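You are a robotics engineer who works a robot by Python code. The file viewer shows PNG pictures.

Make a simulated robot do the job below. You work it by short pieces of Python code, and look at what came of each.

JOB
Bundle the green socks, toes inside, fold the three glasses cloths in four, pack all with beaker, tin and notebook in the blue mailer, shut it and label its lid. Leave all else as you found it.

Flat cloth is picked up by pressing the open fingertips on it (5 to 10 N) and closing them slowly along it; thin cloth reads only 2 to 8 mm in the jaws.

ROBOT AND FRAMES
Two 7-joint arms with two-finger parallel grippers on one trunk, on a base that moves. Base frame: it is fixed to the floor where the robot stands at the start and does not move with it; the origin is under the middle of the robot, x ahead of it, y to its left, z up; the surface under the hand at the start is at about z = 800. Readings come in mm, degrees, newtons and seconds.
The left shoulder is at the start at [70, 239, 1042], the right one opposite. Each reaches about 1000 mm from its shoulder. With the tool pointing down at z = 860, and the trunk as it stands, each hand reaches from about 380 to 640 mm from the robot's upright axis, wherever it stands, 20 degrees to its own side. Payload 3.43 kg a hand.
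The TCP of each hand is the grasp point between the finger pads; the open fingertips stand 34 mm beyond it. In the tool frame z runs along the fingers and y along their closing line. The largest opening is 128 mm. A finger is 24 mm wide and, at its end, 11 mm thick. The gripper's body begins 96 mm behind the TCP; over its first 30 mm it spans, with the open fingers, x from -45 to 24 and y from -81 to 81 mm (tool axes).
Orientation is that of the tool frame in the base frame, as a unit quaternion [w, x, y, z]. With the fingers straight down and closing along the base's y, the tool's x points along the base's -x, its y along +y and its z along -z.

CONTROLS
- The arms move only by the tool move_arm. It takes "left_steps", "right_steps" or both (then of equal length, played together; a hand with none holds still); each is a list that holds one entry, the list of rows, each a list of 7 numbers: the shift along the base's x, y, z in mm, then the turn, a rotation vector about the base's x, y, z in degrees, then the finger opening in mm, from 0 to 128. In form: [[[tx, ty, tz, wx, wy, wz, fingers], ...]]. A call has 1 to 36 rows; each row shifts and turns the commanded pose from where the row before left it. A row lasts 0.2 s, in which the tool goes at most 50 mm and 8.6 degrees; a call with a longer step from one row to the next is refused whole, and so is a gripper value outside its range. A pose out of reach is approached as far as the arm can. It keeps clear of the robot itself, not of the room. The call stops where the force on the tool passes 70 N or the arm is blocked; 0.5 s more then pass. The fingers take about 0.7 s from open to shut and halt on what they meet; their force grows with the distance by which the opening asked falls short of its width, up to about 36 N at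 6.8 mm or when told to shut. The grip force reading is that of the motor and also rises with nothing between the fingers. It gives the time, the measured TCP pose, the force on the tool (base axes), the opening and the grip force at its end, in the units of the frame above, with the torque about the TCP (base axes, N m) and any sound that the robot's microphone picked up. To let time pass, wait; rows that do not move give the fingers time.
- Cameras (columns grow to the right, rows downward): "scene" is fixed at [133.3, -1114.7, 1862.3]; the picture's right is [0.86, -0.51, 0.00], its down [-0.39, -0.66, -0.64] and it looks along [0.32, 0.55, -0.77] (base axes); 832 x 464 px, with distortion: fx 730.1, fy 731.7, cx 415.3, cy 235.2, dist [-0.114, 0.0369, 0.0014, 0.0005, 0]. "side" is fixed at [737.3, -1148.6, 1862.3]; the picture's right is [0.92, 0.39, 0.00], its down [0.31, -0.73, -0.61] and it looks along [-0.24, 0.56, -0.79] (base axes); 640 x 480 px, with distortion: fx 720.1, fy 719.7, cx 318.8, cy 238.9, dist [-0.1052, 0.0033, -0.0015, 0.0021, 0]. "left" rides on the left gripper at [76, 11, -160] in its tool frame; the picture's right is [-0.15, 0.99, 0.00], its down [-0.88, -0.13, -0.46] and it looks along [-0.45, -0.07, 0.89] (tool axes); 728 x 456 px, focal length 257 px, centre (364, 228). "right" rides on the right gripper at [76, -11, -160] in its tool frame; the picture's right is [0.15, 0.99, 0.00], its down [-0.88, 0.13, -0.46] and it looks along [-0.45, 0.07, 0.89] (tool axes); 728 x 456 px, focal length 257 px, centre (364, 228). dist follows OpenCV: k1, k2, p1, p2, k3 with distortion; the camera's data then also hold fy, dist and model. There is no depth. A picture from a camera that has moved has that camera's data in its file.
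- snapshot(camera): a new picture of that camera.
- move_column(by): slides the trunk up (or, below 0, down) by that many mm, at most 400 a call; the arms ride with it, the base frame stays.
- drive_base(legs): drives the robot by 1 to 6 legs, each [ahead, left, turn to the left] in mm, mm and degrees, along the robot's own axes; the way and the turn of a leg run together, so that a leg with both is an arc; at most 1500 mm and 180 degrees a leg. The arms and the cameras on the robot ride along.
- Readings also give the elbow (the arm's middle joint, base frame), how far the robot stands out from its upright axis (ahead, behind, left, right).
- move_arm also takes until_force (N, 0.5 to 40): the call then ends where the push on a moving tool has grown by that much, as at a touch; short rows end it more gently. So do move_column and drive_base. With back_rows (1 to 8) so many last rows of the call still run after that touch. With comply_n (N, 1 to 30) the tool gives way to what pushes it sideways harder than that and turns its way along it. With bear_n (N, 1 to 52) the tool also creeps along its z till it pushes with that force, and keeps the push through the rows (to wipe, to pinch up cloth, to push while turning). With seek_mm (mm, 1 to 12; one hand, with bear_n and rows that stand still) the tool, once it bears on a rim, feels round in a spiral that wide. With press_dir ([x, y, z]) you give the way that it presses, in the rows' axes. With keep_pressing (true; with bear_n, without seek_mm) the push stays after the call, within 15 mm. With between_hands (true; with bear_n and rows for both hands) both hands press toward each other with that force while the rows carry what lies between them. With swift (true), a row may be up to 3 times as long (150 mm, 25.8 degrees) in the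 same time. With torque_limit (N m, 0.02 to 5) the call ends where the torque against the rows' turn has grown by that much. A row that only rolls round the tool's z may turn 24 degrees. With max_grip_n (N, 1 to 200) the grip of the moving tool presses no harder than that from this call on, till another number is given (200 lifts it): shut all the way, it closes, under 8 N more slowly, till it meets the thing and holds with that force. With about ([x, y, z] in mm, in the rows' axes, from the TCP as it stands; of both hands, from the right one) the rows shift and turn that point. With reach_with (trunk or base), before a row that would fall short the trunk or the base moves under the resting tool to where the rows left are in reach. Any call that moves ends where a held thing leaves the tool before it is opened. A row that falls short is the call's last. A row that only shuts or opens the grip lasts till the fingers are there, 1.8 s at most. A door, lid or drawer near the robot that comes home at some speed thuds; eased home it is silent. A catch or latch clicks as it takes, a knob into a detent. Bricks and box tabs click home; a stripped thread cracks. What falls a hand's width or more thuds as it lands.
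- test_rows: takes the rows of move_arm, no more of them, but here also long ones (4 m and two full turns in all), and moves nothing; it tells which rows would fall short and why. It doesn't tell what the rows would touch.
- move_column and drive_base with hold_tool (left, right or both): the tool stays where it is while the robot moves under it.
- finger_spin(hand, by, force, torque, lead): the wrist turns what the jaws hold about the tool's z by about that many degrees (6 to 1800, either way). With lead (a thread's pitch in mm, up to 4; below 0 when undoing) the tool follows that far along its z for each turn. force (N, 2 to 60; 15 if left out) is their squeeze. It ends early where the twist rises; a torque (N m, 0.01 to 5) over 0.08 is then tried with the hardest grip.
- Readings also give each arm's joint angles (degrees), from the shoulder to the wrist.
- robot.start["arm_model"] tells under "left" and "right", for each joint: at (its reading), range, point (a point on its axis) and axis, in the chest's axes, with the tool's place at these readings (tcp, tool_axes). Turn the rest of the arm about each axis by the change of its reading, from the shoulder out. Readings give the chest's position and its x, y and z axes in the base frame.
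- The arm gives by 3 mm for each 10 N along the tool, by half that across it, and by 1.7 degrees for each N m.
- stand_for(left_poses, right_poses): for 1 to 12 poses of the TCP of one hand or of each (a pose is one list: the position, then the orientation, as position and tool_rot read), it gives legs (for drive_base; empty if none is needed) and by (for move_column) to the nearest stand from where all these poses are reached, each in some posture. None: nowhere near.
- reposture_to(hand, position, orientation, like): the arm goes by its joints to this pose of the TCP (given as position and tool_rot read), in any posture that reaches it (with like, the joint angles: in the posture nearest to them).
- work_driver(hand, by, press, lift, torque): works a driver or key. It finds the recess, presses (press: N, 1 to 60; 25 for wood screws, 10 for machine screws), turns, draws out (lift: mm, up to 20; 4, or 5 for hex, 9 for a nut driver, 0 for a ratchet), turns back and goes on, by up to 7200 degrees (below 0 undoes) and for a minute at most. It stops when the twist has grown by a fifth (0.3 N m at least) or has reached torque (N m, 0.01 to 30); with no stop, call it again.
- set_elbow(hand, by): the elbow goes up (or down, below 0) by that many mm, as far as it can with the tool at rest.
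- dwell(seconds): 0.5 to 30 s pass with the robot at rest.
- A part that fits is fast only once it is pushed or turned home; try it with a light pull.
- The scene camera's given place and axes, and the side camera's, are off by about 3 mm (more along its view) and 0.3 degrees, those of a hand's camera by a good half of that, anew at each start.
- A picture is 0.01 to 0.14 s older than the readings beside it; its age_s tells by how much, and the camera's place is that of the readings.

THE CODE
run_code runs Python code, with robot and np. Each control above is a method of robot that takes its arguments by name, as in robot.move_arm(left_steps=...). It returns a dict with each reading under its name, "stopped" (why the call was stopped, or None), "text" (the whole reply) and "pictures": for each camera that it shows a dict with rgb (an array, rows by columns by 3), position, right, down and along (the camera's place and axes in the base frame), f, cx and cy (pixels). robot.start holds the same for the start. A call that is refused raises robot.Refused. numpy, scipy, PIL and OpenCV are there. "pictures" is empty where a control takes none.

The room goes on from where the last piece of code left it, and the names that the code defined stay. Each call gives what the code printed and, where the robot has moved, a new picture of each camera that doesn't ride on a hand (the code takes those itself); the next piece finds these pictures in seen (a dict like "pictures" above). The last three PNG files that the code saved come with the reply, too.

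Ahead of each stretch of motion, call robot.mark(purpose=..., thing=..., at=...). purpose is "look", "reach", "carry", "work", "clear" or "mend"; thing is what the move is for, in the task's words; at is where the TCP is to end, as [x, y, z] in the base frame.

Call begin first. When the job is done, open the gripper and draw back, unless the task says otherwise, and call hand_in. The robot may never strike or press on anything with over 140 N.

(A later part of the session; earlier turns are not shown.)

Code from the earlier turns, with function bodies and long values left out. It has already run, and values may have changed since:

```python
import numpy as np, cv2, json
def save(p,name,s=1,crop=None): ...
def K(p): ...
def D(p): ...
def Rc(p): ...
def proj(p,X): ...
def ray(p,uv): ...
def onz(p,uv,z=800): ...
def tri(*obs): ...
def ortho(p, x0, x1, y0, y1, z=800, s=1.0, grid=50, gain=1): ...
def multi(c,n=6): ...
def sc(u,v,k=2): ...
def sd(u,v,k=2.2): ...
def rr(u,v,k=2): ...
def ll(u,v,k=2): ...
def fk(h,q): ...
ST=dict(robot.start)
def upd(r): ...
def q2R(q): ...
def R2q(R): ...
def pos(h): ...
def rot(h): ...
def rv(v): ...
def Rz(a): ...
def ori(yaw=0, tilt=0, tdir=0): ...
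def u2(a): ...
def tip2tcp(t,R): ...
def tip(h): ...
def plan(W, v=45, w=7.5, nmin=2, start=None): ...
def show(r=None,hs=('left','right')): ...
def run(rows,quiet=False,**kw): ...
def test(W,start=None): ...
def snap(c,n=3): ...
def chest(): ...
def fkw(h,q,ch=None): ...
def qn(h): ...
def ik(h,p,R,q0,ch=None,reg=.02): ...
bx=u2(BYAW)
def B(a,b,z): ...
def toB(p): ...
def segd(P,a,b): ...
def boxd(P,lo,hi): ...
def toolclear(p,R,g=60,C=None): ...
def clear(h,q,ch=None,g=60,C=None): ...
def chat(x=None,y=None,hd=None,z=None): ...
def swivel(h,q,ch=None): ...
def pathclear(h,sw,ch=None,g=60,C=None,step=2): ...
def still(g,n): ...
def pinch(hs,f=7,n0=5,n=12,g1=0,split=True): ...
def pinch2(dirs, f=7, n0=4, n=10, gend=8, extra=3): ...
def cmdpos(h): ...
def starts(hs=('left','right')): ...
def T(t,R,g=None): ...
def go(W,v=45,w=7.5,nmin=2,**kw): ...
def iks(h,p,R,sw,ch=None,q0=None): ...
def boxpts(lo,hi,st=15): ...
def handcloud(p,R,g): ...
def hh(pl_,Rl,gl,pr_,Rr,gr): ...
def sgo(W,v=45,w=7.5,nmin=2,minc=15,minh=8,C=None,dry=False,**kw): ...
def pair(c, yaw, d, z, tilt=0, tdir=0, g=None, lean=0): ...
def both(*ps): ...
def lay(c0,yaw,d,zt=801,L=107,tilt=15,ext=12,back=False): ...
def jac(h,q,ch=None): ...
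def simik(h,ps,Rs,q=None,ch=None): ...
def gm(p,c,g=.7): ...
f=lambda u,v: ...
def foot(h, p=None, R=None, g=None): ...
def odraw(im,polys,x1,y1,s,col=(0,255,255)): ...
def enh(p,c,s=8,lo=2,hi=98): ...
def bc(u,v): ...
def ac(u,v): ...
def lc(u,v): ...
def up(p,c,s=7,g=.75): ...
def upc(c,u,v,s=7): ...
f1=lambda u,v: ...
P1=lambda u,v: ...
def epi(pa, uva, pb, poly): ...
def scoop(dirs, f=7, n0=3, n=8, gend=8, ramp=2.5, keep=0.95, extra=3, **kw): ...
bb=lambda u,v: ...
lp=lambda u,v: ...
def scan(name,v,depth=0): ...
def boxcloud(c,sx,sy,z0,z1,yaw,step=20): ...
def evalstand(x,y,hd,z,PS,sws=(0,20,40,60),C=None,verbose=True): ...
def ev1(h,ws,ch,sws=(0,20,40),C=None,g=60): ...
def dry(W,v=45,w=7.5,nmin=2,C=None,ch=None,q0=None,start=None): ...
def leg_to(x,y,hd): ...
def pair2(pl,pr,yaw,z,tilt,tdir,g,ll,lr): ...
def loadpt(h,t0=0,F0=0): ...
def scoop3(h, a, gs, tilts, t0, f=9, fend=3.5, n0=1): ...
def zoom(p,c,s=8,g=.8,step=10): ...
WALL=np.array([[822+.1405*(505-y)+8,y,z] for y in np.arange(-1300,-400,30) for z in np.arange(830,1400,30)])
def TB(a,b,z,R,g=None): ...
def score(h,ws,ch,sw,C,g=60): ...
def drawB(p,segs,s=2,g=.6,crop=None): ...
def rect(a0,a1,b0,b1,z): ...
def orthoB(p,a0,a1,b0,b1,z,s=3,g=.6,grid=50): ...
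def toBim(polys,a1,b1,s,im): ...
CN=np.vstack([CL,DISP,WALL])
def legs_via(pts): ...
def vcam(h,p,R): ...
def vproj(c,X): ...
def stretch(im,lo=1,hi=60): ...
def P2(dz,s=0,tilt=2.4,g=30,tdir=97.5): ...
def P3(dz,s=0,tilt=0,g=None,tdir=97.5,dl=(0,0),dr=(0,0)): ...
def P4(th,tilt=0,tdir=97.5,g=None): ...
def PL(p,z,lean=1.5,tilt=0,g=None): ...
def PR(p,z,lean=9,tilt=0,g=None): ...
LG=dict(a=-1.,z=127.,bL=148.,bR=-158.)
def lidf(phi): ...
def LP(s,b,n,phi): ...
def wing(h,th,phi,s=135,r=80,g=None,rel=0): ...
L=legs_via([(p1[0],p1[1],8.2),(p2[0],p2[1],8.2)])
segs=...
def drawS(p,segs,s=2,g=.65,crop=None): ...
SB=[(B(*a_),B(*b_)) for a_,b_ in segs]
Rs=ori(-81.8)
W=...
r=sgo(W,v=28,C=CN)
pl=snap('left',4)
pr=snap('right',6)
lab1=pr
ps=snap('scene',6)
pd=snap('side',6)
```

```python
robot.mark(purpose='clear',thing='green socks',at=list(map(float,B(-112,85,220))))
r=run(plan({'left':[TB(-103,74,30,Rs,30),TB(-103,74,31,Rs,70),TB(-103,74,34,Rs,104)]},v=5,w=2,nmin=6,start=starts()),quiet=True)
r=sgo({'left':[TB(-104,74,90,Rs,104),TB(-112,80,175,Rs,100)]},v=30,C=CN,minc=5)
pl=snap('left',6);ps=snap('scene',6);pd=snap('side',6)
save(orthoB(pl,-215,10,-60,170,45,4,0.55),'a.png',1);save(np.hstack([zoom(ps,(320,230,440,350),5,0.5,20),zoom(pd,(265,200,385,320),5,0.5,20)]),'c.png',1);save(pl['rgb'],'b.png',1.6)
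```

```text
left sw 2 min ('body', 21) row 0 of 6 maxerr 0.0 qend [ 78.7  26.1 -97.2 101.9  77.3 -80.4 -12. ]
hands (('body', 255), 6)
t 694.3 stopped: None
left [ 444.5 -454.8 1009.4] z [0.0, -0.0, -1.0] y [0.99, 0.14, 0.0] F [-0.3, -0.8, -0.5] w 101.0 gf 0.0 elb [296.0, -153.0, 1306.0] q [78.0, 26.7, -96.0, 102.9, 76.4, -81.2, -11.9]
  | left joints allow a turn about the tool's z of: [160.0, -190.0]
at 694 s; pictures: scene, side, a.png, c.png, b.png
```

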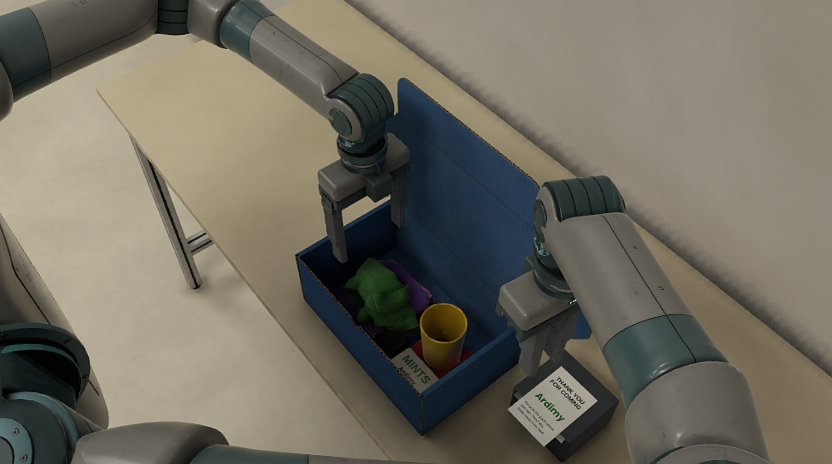

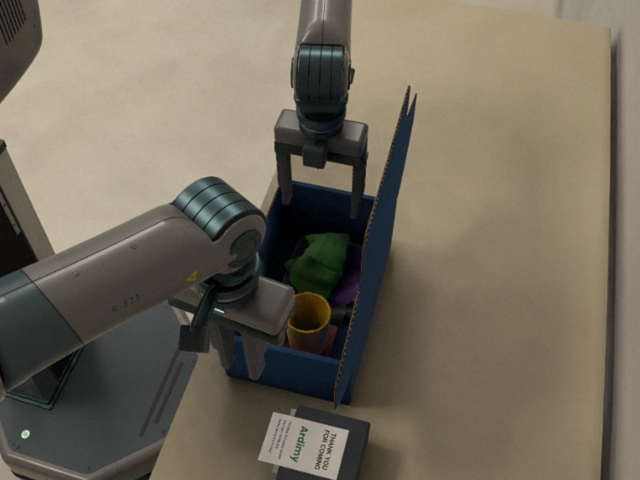

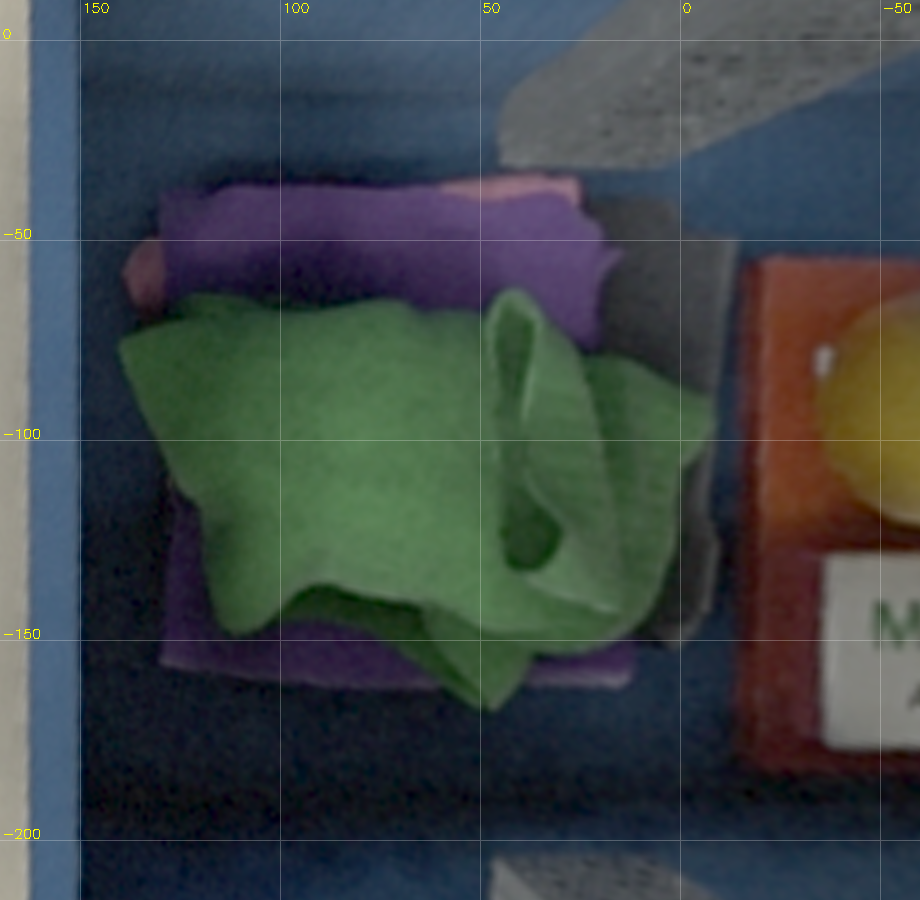

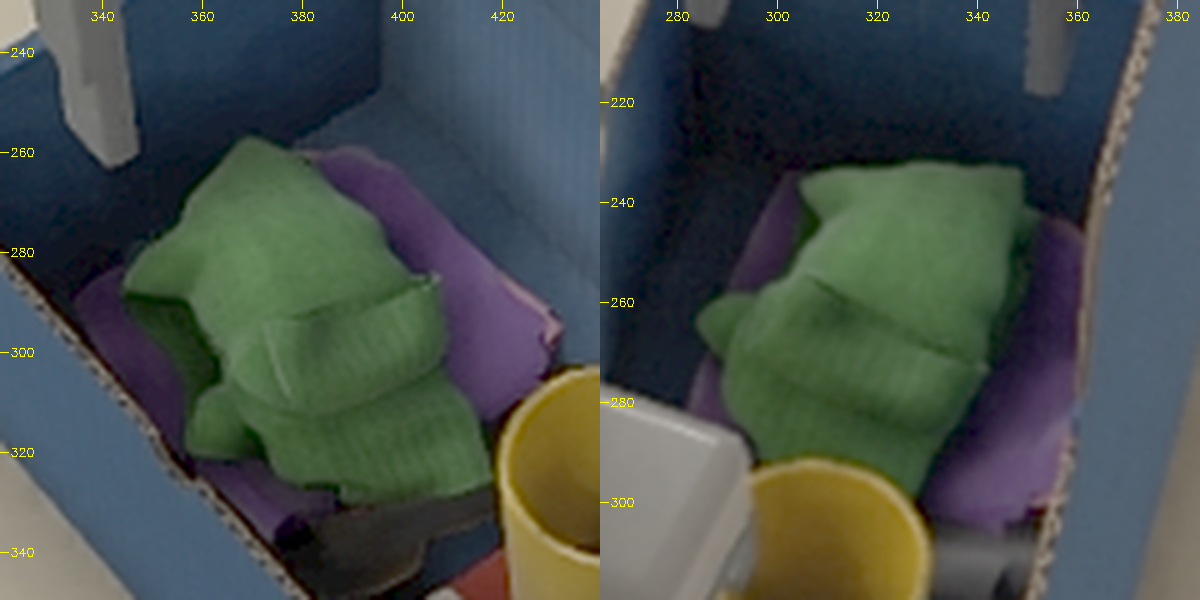

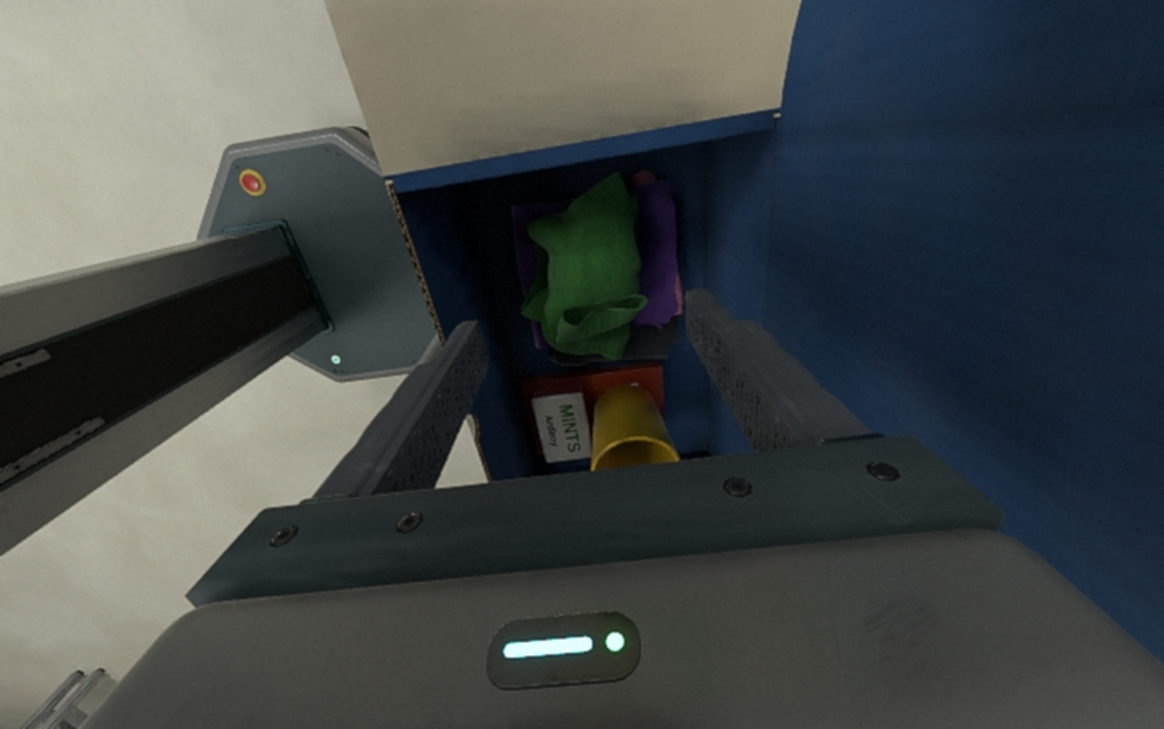

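```python
S0=robot.start['pictures']
save(np.hstack([ortho(S0['scene'],250,850,-350,450,802,0.9,100,1.3),ortho(S0['side'],250,850,-350,450,802,0.9,100,1.3)]),'a.png',1)
for nm,obs in dict(far=((ps,(369,257)),(pd,(348.5,233))),near=((ps,(344.3,287)),(pd,(304.5,235.5))),toefold=((ps,(357,318)),(pd,(284,263)))).items():
    X,e=tri(*obs);print(nm,toB(X),e)
X,e=tri((ps,(418,325)),(pl,proj(pl,B(-90,-8,45))[0]));print('cuff',toB(X),e)
X,e=tri((ps,(406,285)),(pl,proj(pl,B(-63,42,45))[0]));print('topcuff',toB(X),e)
X,e=tri((ps,(369,257)),(pl,proj(pl,B(-77,139.5,45))[0]));print('far',toB(X),e)
```

```text
far [-76.7 149.2  36.3] [1.0, 1.0]
near [-151.1  119.3   41.8] [1.1, 1.1]
toefold [-170.2   55.    38.1] [1.8, 1.8]
cuff [-92.4 -13.4  31.5] [1.8, 2.1]
topcuff [-68.2  48.2  58.3] [2.3, 3.1]
far [-79.6 140.9  50.4] [1.4, 2.2]
at 694 s; pictures: a.png
```

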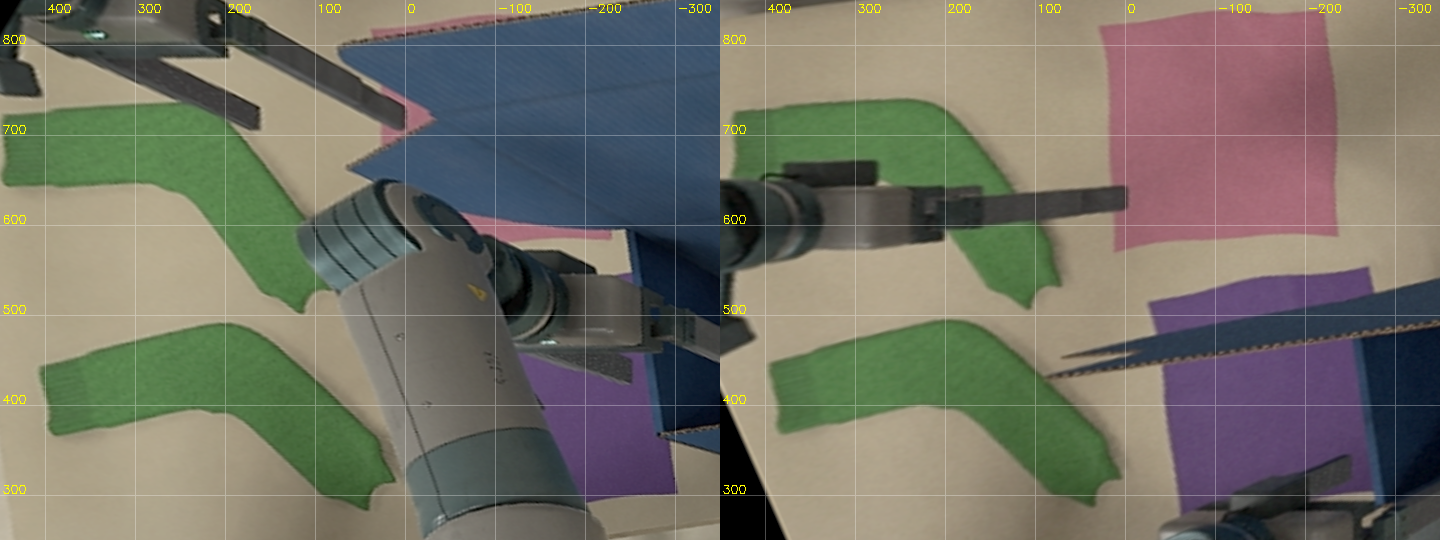

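```python
Rw=ori(98.2)
W={'left':[TB(-105,150,270,Rs,60),TB(-50,215,322,Rs,34),TB(-6,228,322,Rs,30)],
   'right':[TB(-85,-268,308,ori(94),28),TB(-40,-250,322,Rw,30),TB(-2,-238,322,Rw,30)]}
robot.mark(purpose='reach',thing='blue mailer',at=list(map(float,W['left'][-1][0])))
dry(W,C=CN,v=35);r=sgo(W,v=35,C=CN)
pl=snap('left',6);pr=snap('right',6);wl1,wr1=pl,pr
save(pl['rgb'],'a.png',1.6);save(pr['rgb'],'b.png',1.6)
```

```text
left N 9 min (('fing', 24), 8) sw 1->-0 qend [ 90.  38. -90.  89.  90. -90. -38.] margin [ 80.  50.  51.  36.  74.  25. 134.]
right N 9 min (('fing', 27), 8) sw 14->14 qend [ 101.   36. -107.   87.   99.  -80.  -41.] margin [ 68.  59.  36.  33.  65.  35. 131.]
left sw 1 min ('fing', 21) row 8 of 9 maxerr 0.0 qend [ 90.7  37.2 -90.9  88.3  90.5 -89.5 -38.4]
right sw 14 min ('fing', 26) row 8 of 9 maxerr 0.0 qend [ 100.3   35.5 -107.1   86.3   99.2  -79.5  -41.8]
hands (('body', 255), 0)
t 696.7 stopped: None
left [ 528.4 -292.9 1156.4] z [-0.0, -0.0, -1.0] y [0.99, 0.14, -0.0] F [-0.9, -0.2, 1.1] w 65.1 gf 0.1 elb [257.0, -85.0, 1392.0] q [90.1, 37.7, -89.4, 89.1, 90.0, -90.5, -38.0]
right [ 598.2 -753.2 1156.7] z [-0.0, -0.0, -1.0] y [-0.99, -0.13, 0.0] F [-0.2, 0.3, -0.3] w 28.8 gf 0.0 elb [386.0, -1015.0, 1449.0] q [100.5, 35.6, -106.6, 87.1, 99.1, -80.3, -40.6]
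  | left joints allow a turn about the tool's z of: [130.0, -210.0]
  | right joints allow a turn about the tool's z of: [220.0, -130.0]
at 699 s; pictures: scene, side, a.png, b.png
```

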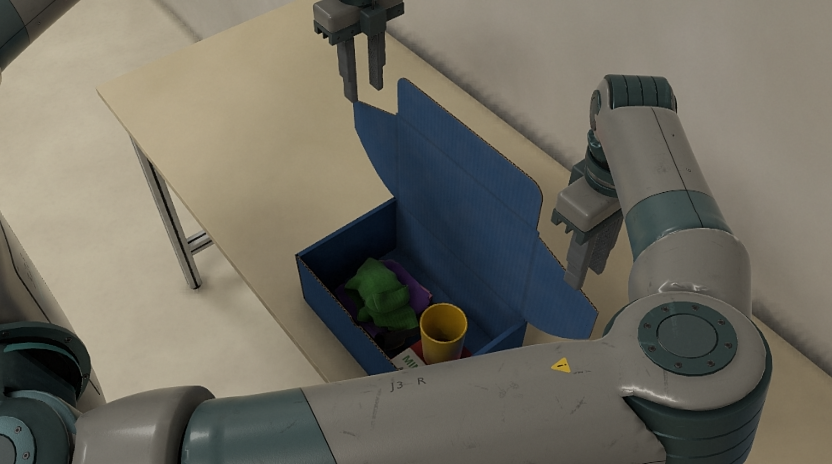

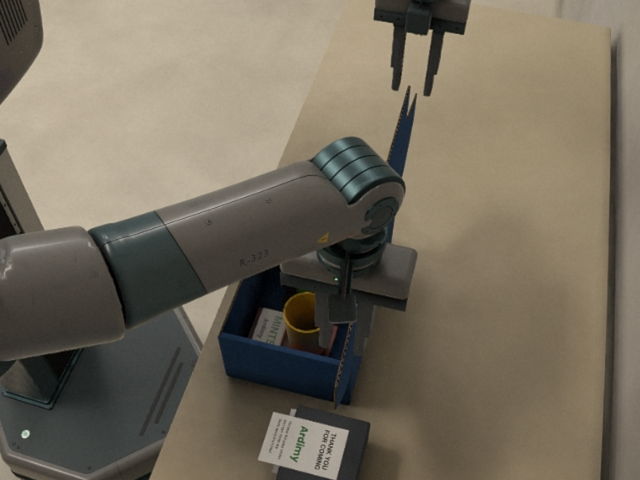

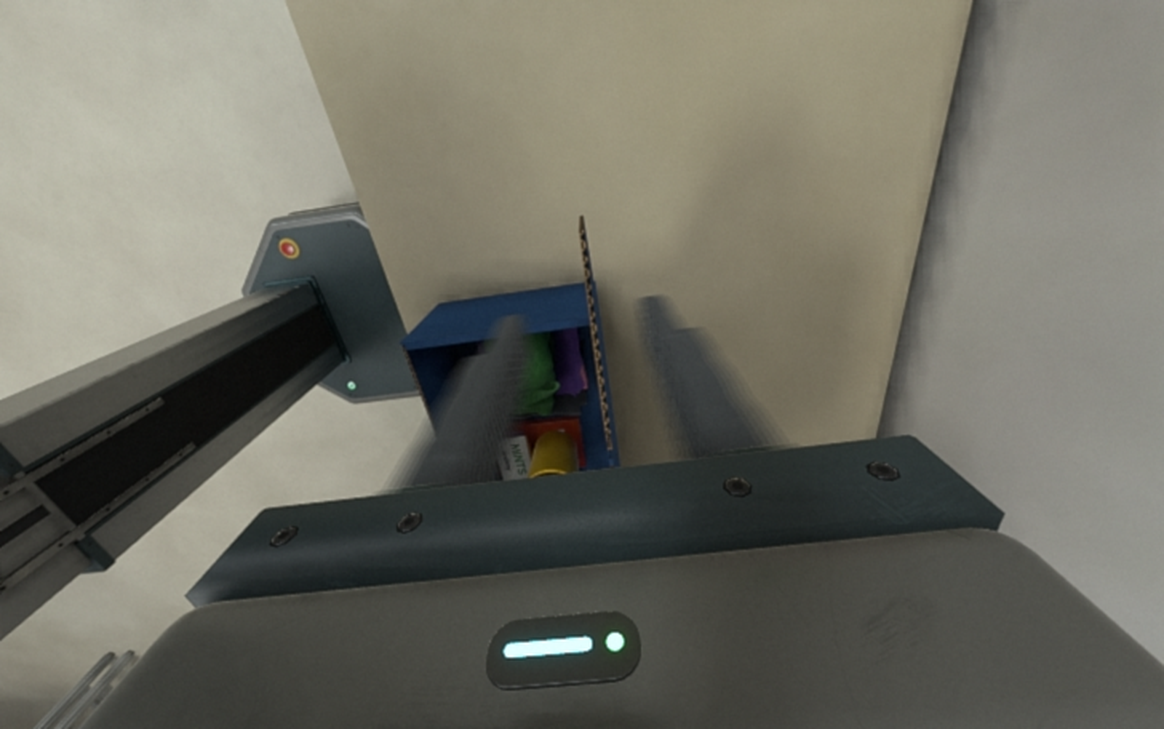

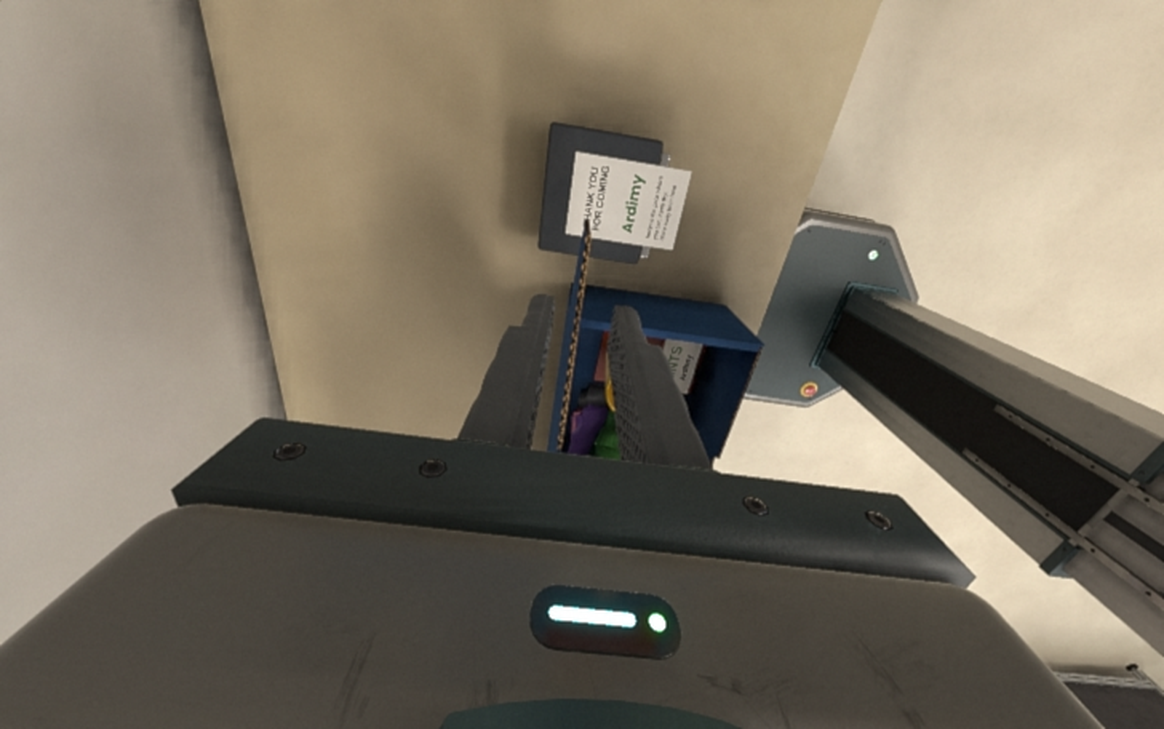

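```python
pl=snap('left',6);wl1=pl;print(upd(robot.snapshot(camera='left')).get('left_gripper_width') if False else '')
save(np.hstack([zoom(wl1,(330,120,410,300),6,0.6),zoom(wr1,(325,120,405,300),6,0.6)]),'a.png',1)
save(zoom(lab1,(215,165,335,285),8,0.6),'b.png',1)
ps=snap('scene',6);save(zoom(ps,(340,65,610,350),3.5,0.55,20),'c.png',1)
```

```text
at 699 s; pictures: a.png, b.png, c.png
```

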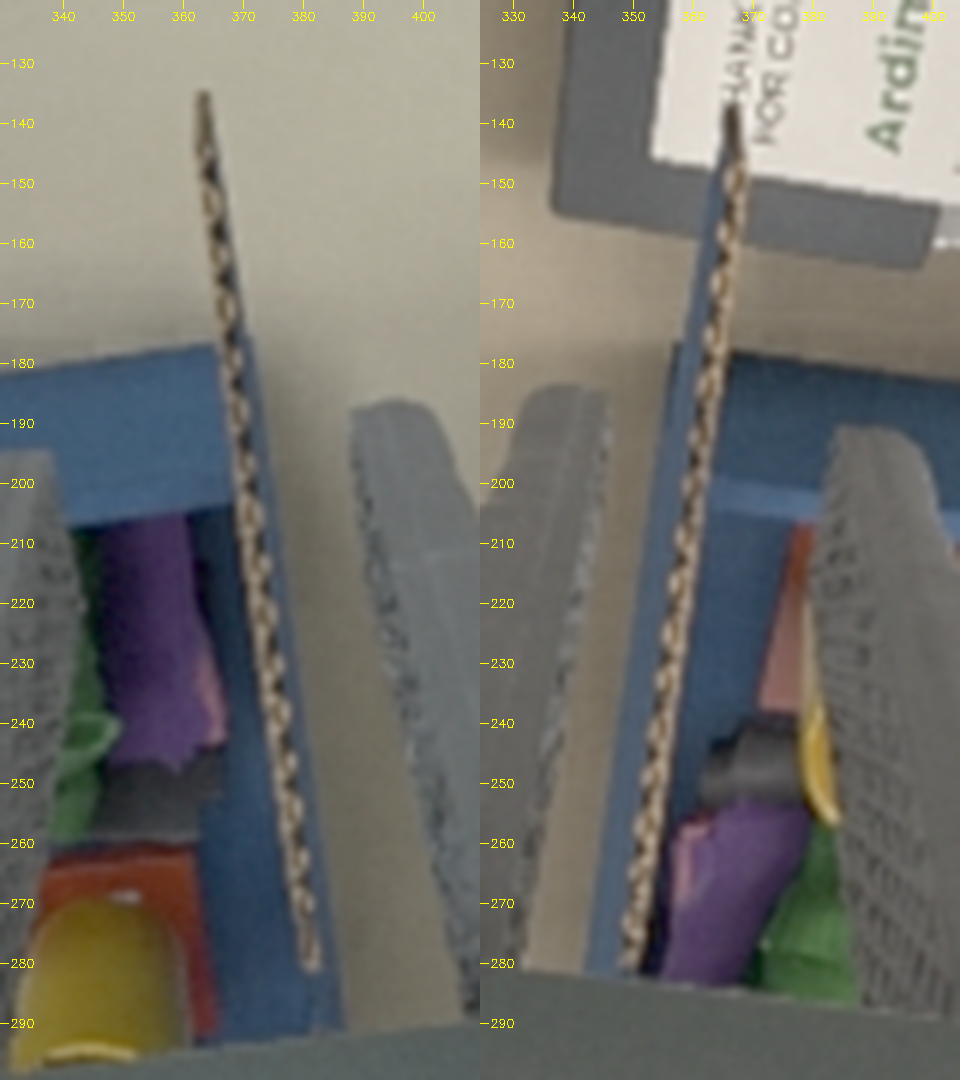

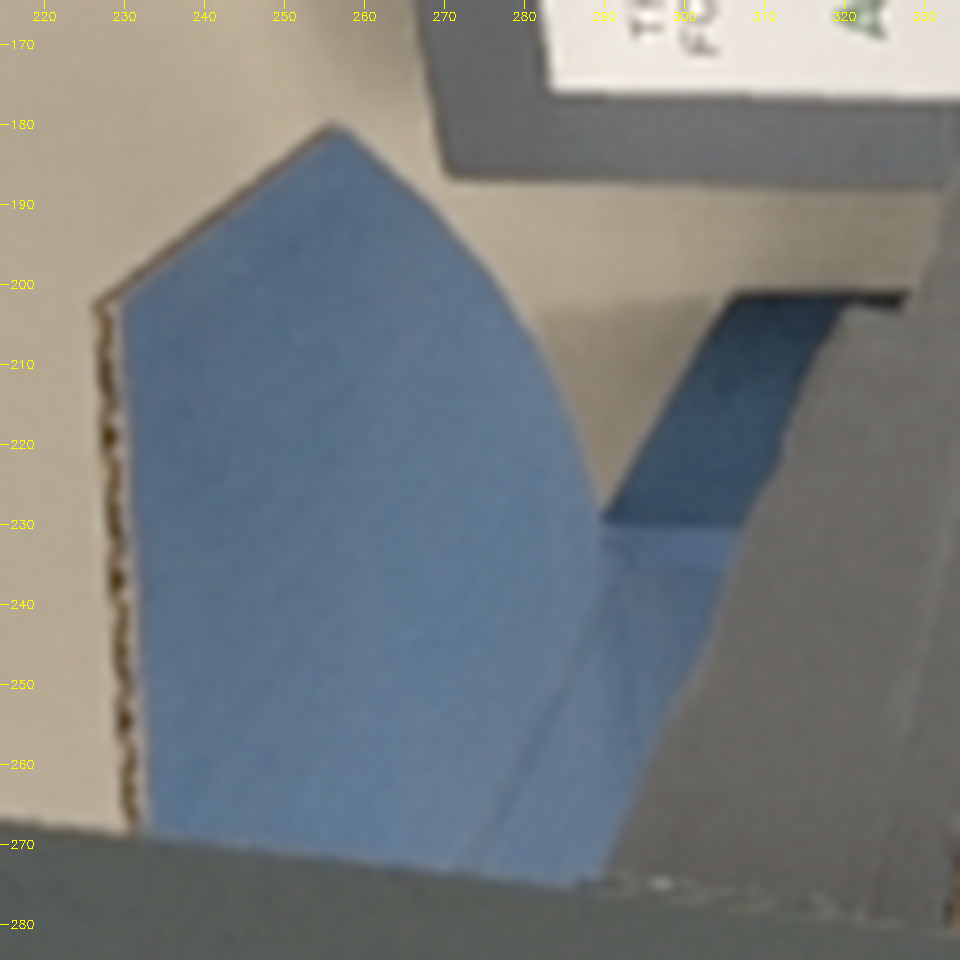

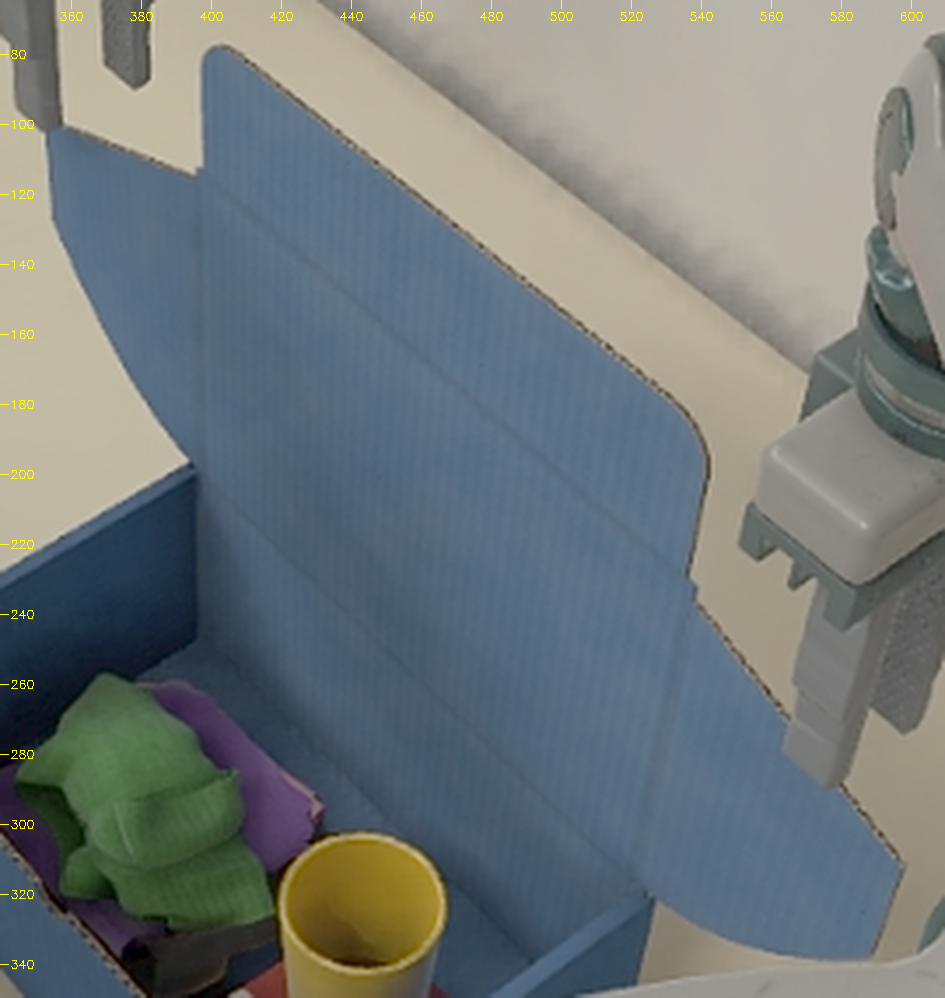

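```python
def tb(*o):
    X,e=tri(*o);return toB(X).round(1),e
print('R tip up',tb((lab1,(227.8,202.5)),(wr1,(366.8,147))),tb((lab1,(227.8,202.5)),(wr1,(366.8,147)),(ps,(597.5,312))))
print('R tip low',tb((lab1,(256,180.3)),(wr1,(366.3,137))),tb((lab1,(256,180.3)),(wr1,(366.3,137)),(ps,(588.5,338))))
print('R edge',tb((wr1,(350,281)),(lab1,(232.3,290))))
def ona(p,uv,a):
    d=ray(p,uv);t=(a-toB(p['position'])[0])/(d@bx);return toB(p['position']+d*t).round(1)
print('R crease',ona(lab1,(289.5,237),-2),ona(lab1,(274,272),-2),'wall top',ona(lab1,(290,230),-2))
print('R edge on a',[ona(lab1,uv,-1) for uv in((227.8,202.5),(229.3,237),(231,267))])
print('L corner',tb((wl1,(381.5,281)),(ps,(395.5,114.5))),'L tip up',tb((wl1,(364.3,146)),(ps,(352.5,99))),'L tip low',tb((wl1,(363.5,135)),(ps,(355,126.5))))
for nm,uv in dict(Lcr_top=(397.5,119),Lcr_bot=(397,200),Rcr_top=(535,230),Rcr_bot=(522.5,316),Lw=(395.5,114.5),Rw=(538,237),flapL=(410,80.5),flapR=(532,179),hinge=(450,255),hinge2=(500,300)).items(): print(nm,ona(ps,uv,-2))
print([toB(onz(wl1,uv,800+z)).round(1) for uv,z in(((381.5,281),322),((368.5,190),292),((364.3,146),275))])
print([toB(onz(wr1,uv,800+z)).round(1) for uv,z in(((350,281),320),((362,190),292),((366.8,147),275))])
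```

```text
R tip up (array([   0. , -275. ,  276.4]), [0.2, 0.2]) (array([  -0.4, -271.9,  276.1]), [3.7, 3.3, 4.6])
R tip low (array([  -0.3, -275.5,  214. ]), [0.2, 0.2]) (array([  -1. , -272.5,  214.2]), [3.2, 2.7, 4.6])
R edge (array([   1.1, -181.4,  313.7]), [25.4, 27.0])
R crease [  -2.  -164.2  138.1] [  -2.  -157.1  216.1] wall top [  -2.  -172.7  131.2]
R edge on a [array([  -1. , -275.9,  278.3]), array([  -1. , -248.7,  289. ]), array([  -1. , -224.1,  298. ])]
L corner (array([ -2.4, 154.7, 327.7]), [3.3, 2.0]) L tip up (array([ -3.1, 268.6, 284.5]), [5.5, 2.9]) L tip low (array([ -2.9, 269.7, 222.9]), [3.6, 2.2])
Lcr_top [ -2.  155.2 316.5]
Lcr_bot [ -2.  162.2 126.6]
Rcr_top [  -2.  -142.1  326.9]
Rcr_bot [  -2.  -150.1  131.8]
Lw [ -2.  160.  322.4]
Rw [  -2.  -149.1  319.1]
flapL [ -2.  123.4 410.3]
flapR [  -2.  -122.5  407.6]
hinge [ -2.   19.5 113.9]
hinge2 [  -2.  -101.2  119.6]
[array([  0. , 148.4, 322. ]), array([ -0.6, 228.8, 292. ]), array([  0.8, 264.7, 275. ])]
[array([  -1.2, -156.7,  320. ]), array([  -0.8, -239.2,  292. ]), array([  -0.1, -274.6,  275. ])]
at 699 s; pictures: none, as the robot has not moved
```

```python
pd=snap('side',6)
segs=[((0,147,127),(0,-157.5,127)),((0,147,327),(0,-157.5,327)),((0,147,127),(0,147,327)),((0,-157.5,127),(0,-157.5,327)),((0,147,322),(0,265,276)),((0,-157.5,322),(0,-275.3,276)),((0,-275.3,276),(0,-275.3,214)),((0,265,276),(0,265,214)),((0,125,407),(0,-135,407)),((-206,160,127),(0,160,127)),((-206,-170,127),(0,-170,127)),((-206,160,127),(-206,-170,127))]
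SB=[(B(*a_)+[0,8,0],B(*b_)+[0,8,0]) for a_,b_ in segs]
save(drawS(ps,SB,3.5,.55,(290,65,610,375)),'a.png',1);save(drawS(pd,SB,4,.55,(300,70,450,200)),'b.png',1)
print(tb((ps,(402,77.5)),(pd,(415.3,93))))
```

```text
(array([  9.3, 154.3, 385.5]), [3.4, 3.5])
at 699 s; pictures: a.png, b.png
```

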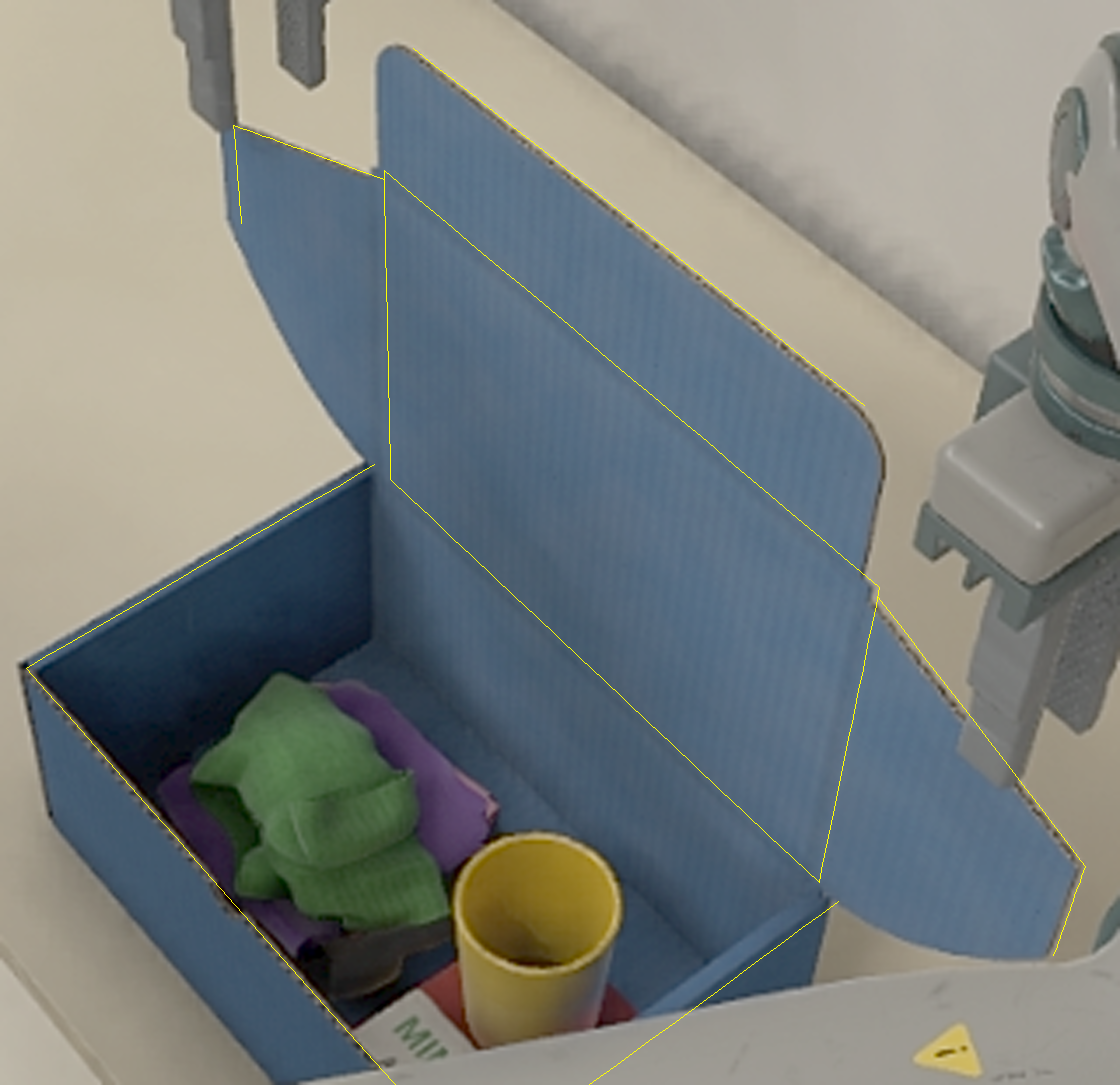

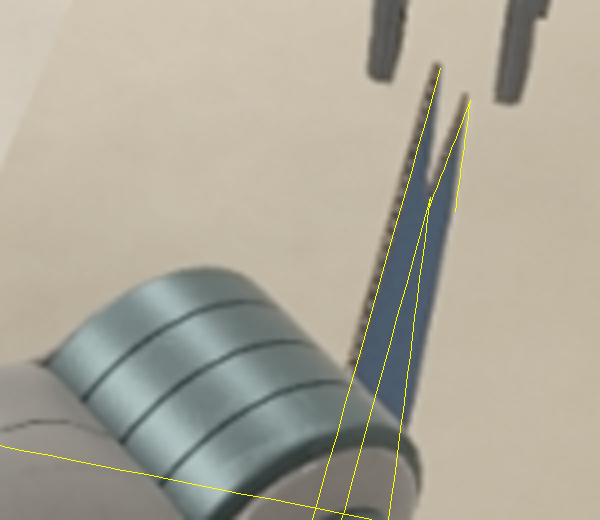

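```python
LG.update(a=0.,z=127.,bL=147.,bR=-157.5)
SG,RG,REL=124,96,-8
def WG(th,phi,g=None,s=SG,r=RG): return wing('left',th,phi,s,r,g,REL),wing('right',th,phi,s,r,g,REL)
W=both(WG(0,90,22,s=170),WG(0,90,18))
r=run({h:still(30,1) for h in('left','right')},max_grip_n=200,quiet=True) if False else None
dry(W,v=22,C=WALL);r=sgo(W,v=22,C=WALL,max_grip_n=14)
pl=snap('left',3);pr=snap('right',3)
save(np.hstack([zoom(pl,(310,100,420,290),5,0.6),zoom(pr,(310,100,420,290),5,0.6)]),'a.png',1)
```

```text
left N 5 min (('body', 364), 0) sw -1->-1 qend [ 82.  41. -88.  86.  90. -81. -45.] margin [ 80.  61.  58.  55.  72.  24. 127.]
right N 5 min (('body', 324), 2) sw 14->12 qend [  93.   40. -105.   85.   99.  -71.  -48.] margin [ 70.  59.  40.  57.  63.  35. 124.]
left sw -1 min ('body', 360) row 0 of 5 maxerr 0.0 qend [ 82.5  41.  -88.7  85.6  90.2 -80.3 -45.5]
right sw 14 min ('body', 321) row 2 of 5 maxerr 0.0 qend [  93.1   39.8 -106.8   84.2  100.3  -70.   -48.9]
hands (('wrist', 365), 0)
t 700.8 stopped: None
left [ 531.9 -272.9 1083.7] z [0.02, -0.14, -0.99] y [0.99, 0.15, 0.0] F [-0.4, -0.5, -0.4] w 18.9 gf 0.0 elb [234.0, -63.0, 1349.0] q [82.7, 41.7, -89.1, 86.7, 90.0, -79.7, -44.8]
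right [ 603.8 -774.5 1084. ] z [-0.02, 0.14, -0.99] y [-0.99, -0.15, -0.0] F [0.1, 0.5, -0.6] w 18.5 gf 0.1 elb [375.0, -1046.0, 1401.0] q [93.0, 40.4, -106.2, 85.5, 99.3, -70.2, -48.2]
  | left joints allow a turn about the tool's z of: [120.0, -210.0]
  | right joints allow a turn about the tool's z of: [230.0, -120.0]
at 701 s; pictures: scene, side, a.png
```

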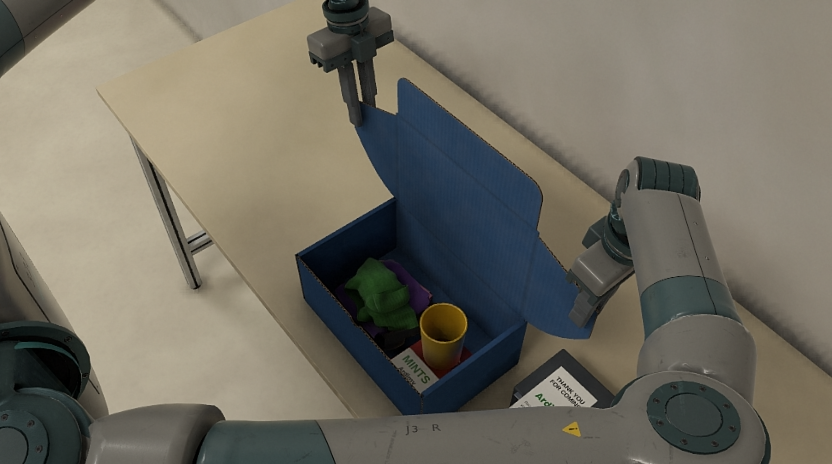

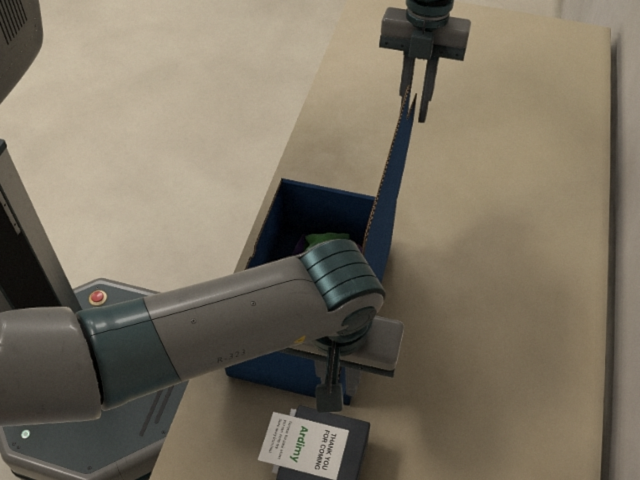

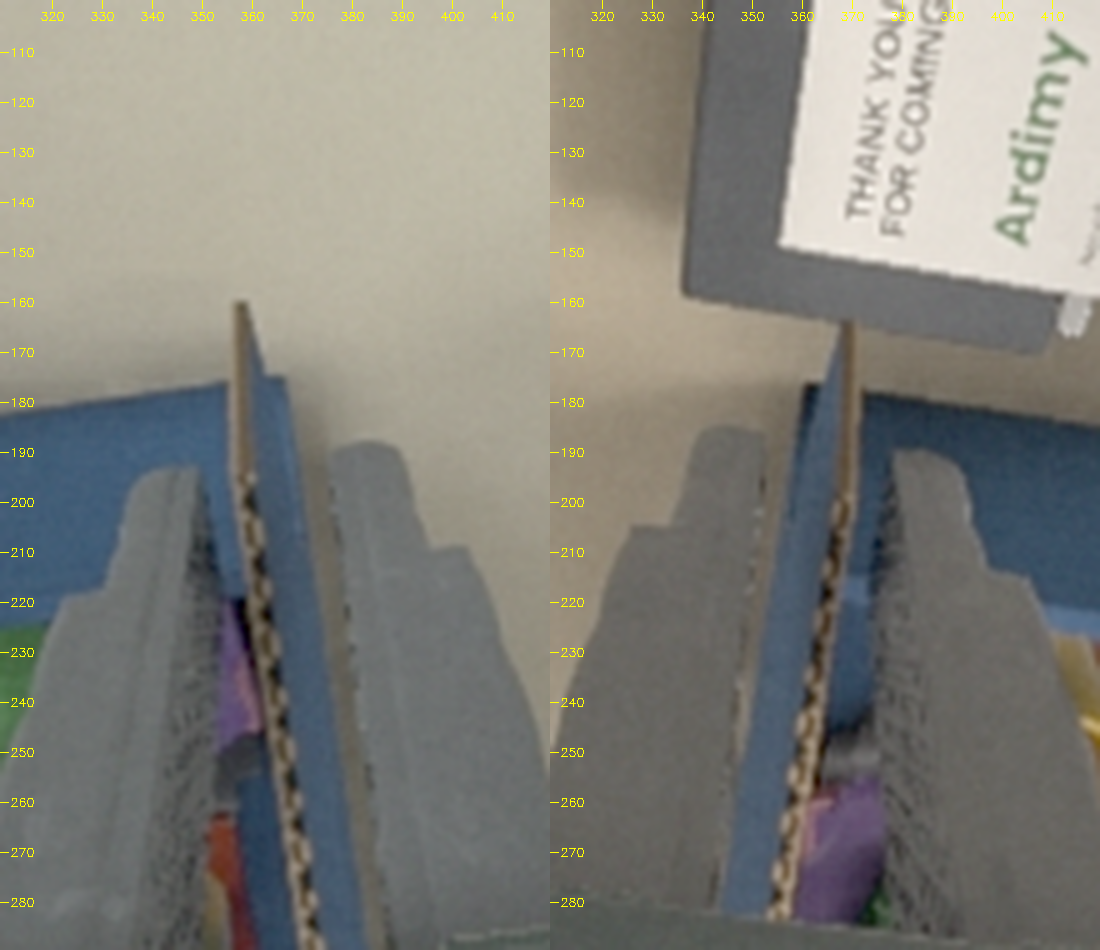

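```python
LG['a']=-1.2
robot.mark(purpose='work',thing='blue mailer',at=list(map(float,WG(95,90)[0][0])))
r=run({'left':[[*map(float,-1.5*bx),0,0,0,8],[0,0,0,0,0,0,0.5]],'right':[[*map(float,-0.8*bx),0,0,0,8],[0,0,0,0,0,0,0.5]]},max_grip_n=14)
W=both(*[WG(t,90) for t in(12,24,36,48)])
dry(W,v=20,w=6,C=WALL);r=sgo(W,v=20,w=6,C=WALL)
print(ST['left_wrist_torque'],ST['right_wrist_torque'])
pl=snap('left',3);pr=snap('right',3)
save(pl['rgb'],'a.png',1.4);save(pr['rgb'],'b.png',1.4)
```

```text
t 701.9 stopped: None
left [ 530.7 -272.8 1083.7] z [0.02, -0.14, -0.99] y [0.99, 0.15, 0.0] F [-1.4, -1.1, 0.3] w 2.1 gf 22.1 elb [234.0, -63.0, 1349.0] q [82.7, 41.7, -89.1, 86.9, 90.1, -79.8, -44.8]
right [ 603.7 -775.2 1083.9] z [-0.02, 0.14, -0.99] y [-0.99, -0.15, -0.0] F [0.9, 0.6, -0.4] w 2.1 gf 19.6 elb [375.0, -1046.0, 1400.0] q [92.9, 40.3, -106.1, 85.2, 99.6, -70.4, -48.5]
  | left joints allow a turn about the tool's z of: [120.0, -210.0]
  | right joints allow a turn about the tool's z of: [230.0, -120.0]
left N 10 min (('body', 374), 0) sw -0->-0 qend [ 82.  46. -90. 109.  80. -79.  22.] margin [ 87.  65.  57.  35.  74.  35. 127.]
right N 10 min (('body', 324), 0) sw 13->15 qend [  96.   44. -110.  108.   87.  -66.   21.] margin [ 74.  63.  37.  36.  64.  45. 124.]
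left sw -0 min ('body', 371) row 0 of 10 maxerr 0.0 qend [ 81.7  45.4 -89.8 108.   79.6 -79.   21.7]
right sw 13 min ('body', 321) row 0 of 10 maxerr 0.0 qend [  94.4   44.5 -107.9  107.1   85.7  -67.2   20.7]
hands (('body', 273), 10)
t 704.6 stopped: None
left [ 461.1 -316.1 1084.5] z [0.12, -0.07, -0.99] y [0.55, 0.83, 0.0] F [0.7, 3.0, 0.1] w 2.3 gf 15.2 elb [210.0, -41.0, 1347.0] q [82.2, 45.9, -90.2, 108.8, 79.5, -78.8, 22.2]
right [ 523.9 -751.5 1084.3] z [0.09, 0.11, -0.99] y [-0.77, 0.64, 0.0] F [0.6, -1.6, -0.7] w 2.1 gf 19.8 elb [359.0, -1071.0, 1417.0] q [96.5, 44.1, -110.5, 107.8, 86.4, -65.8, 21.5]
  | left joints allow a turn about the tool's z of: [190.0, -150.0]
  | right joints allow a turn about the tool's z of: [150.0, -190.0]
[-0.04, 0.07, 0.04] [0.02, 0.16, 0.04]
at 705 s; pictures: scene, side, a.png, b.png
```

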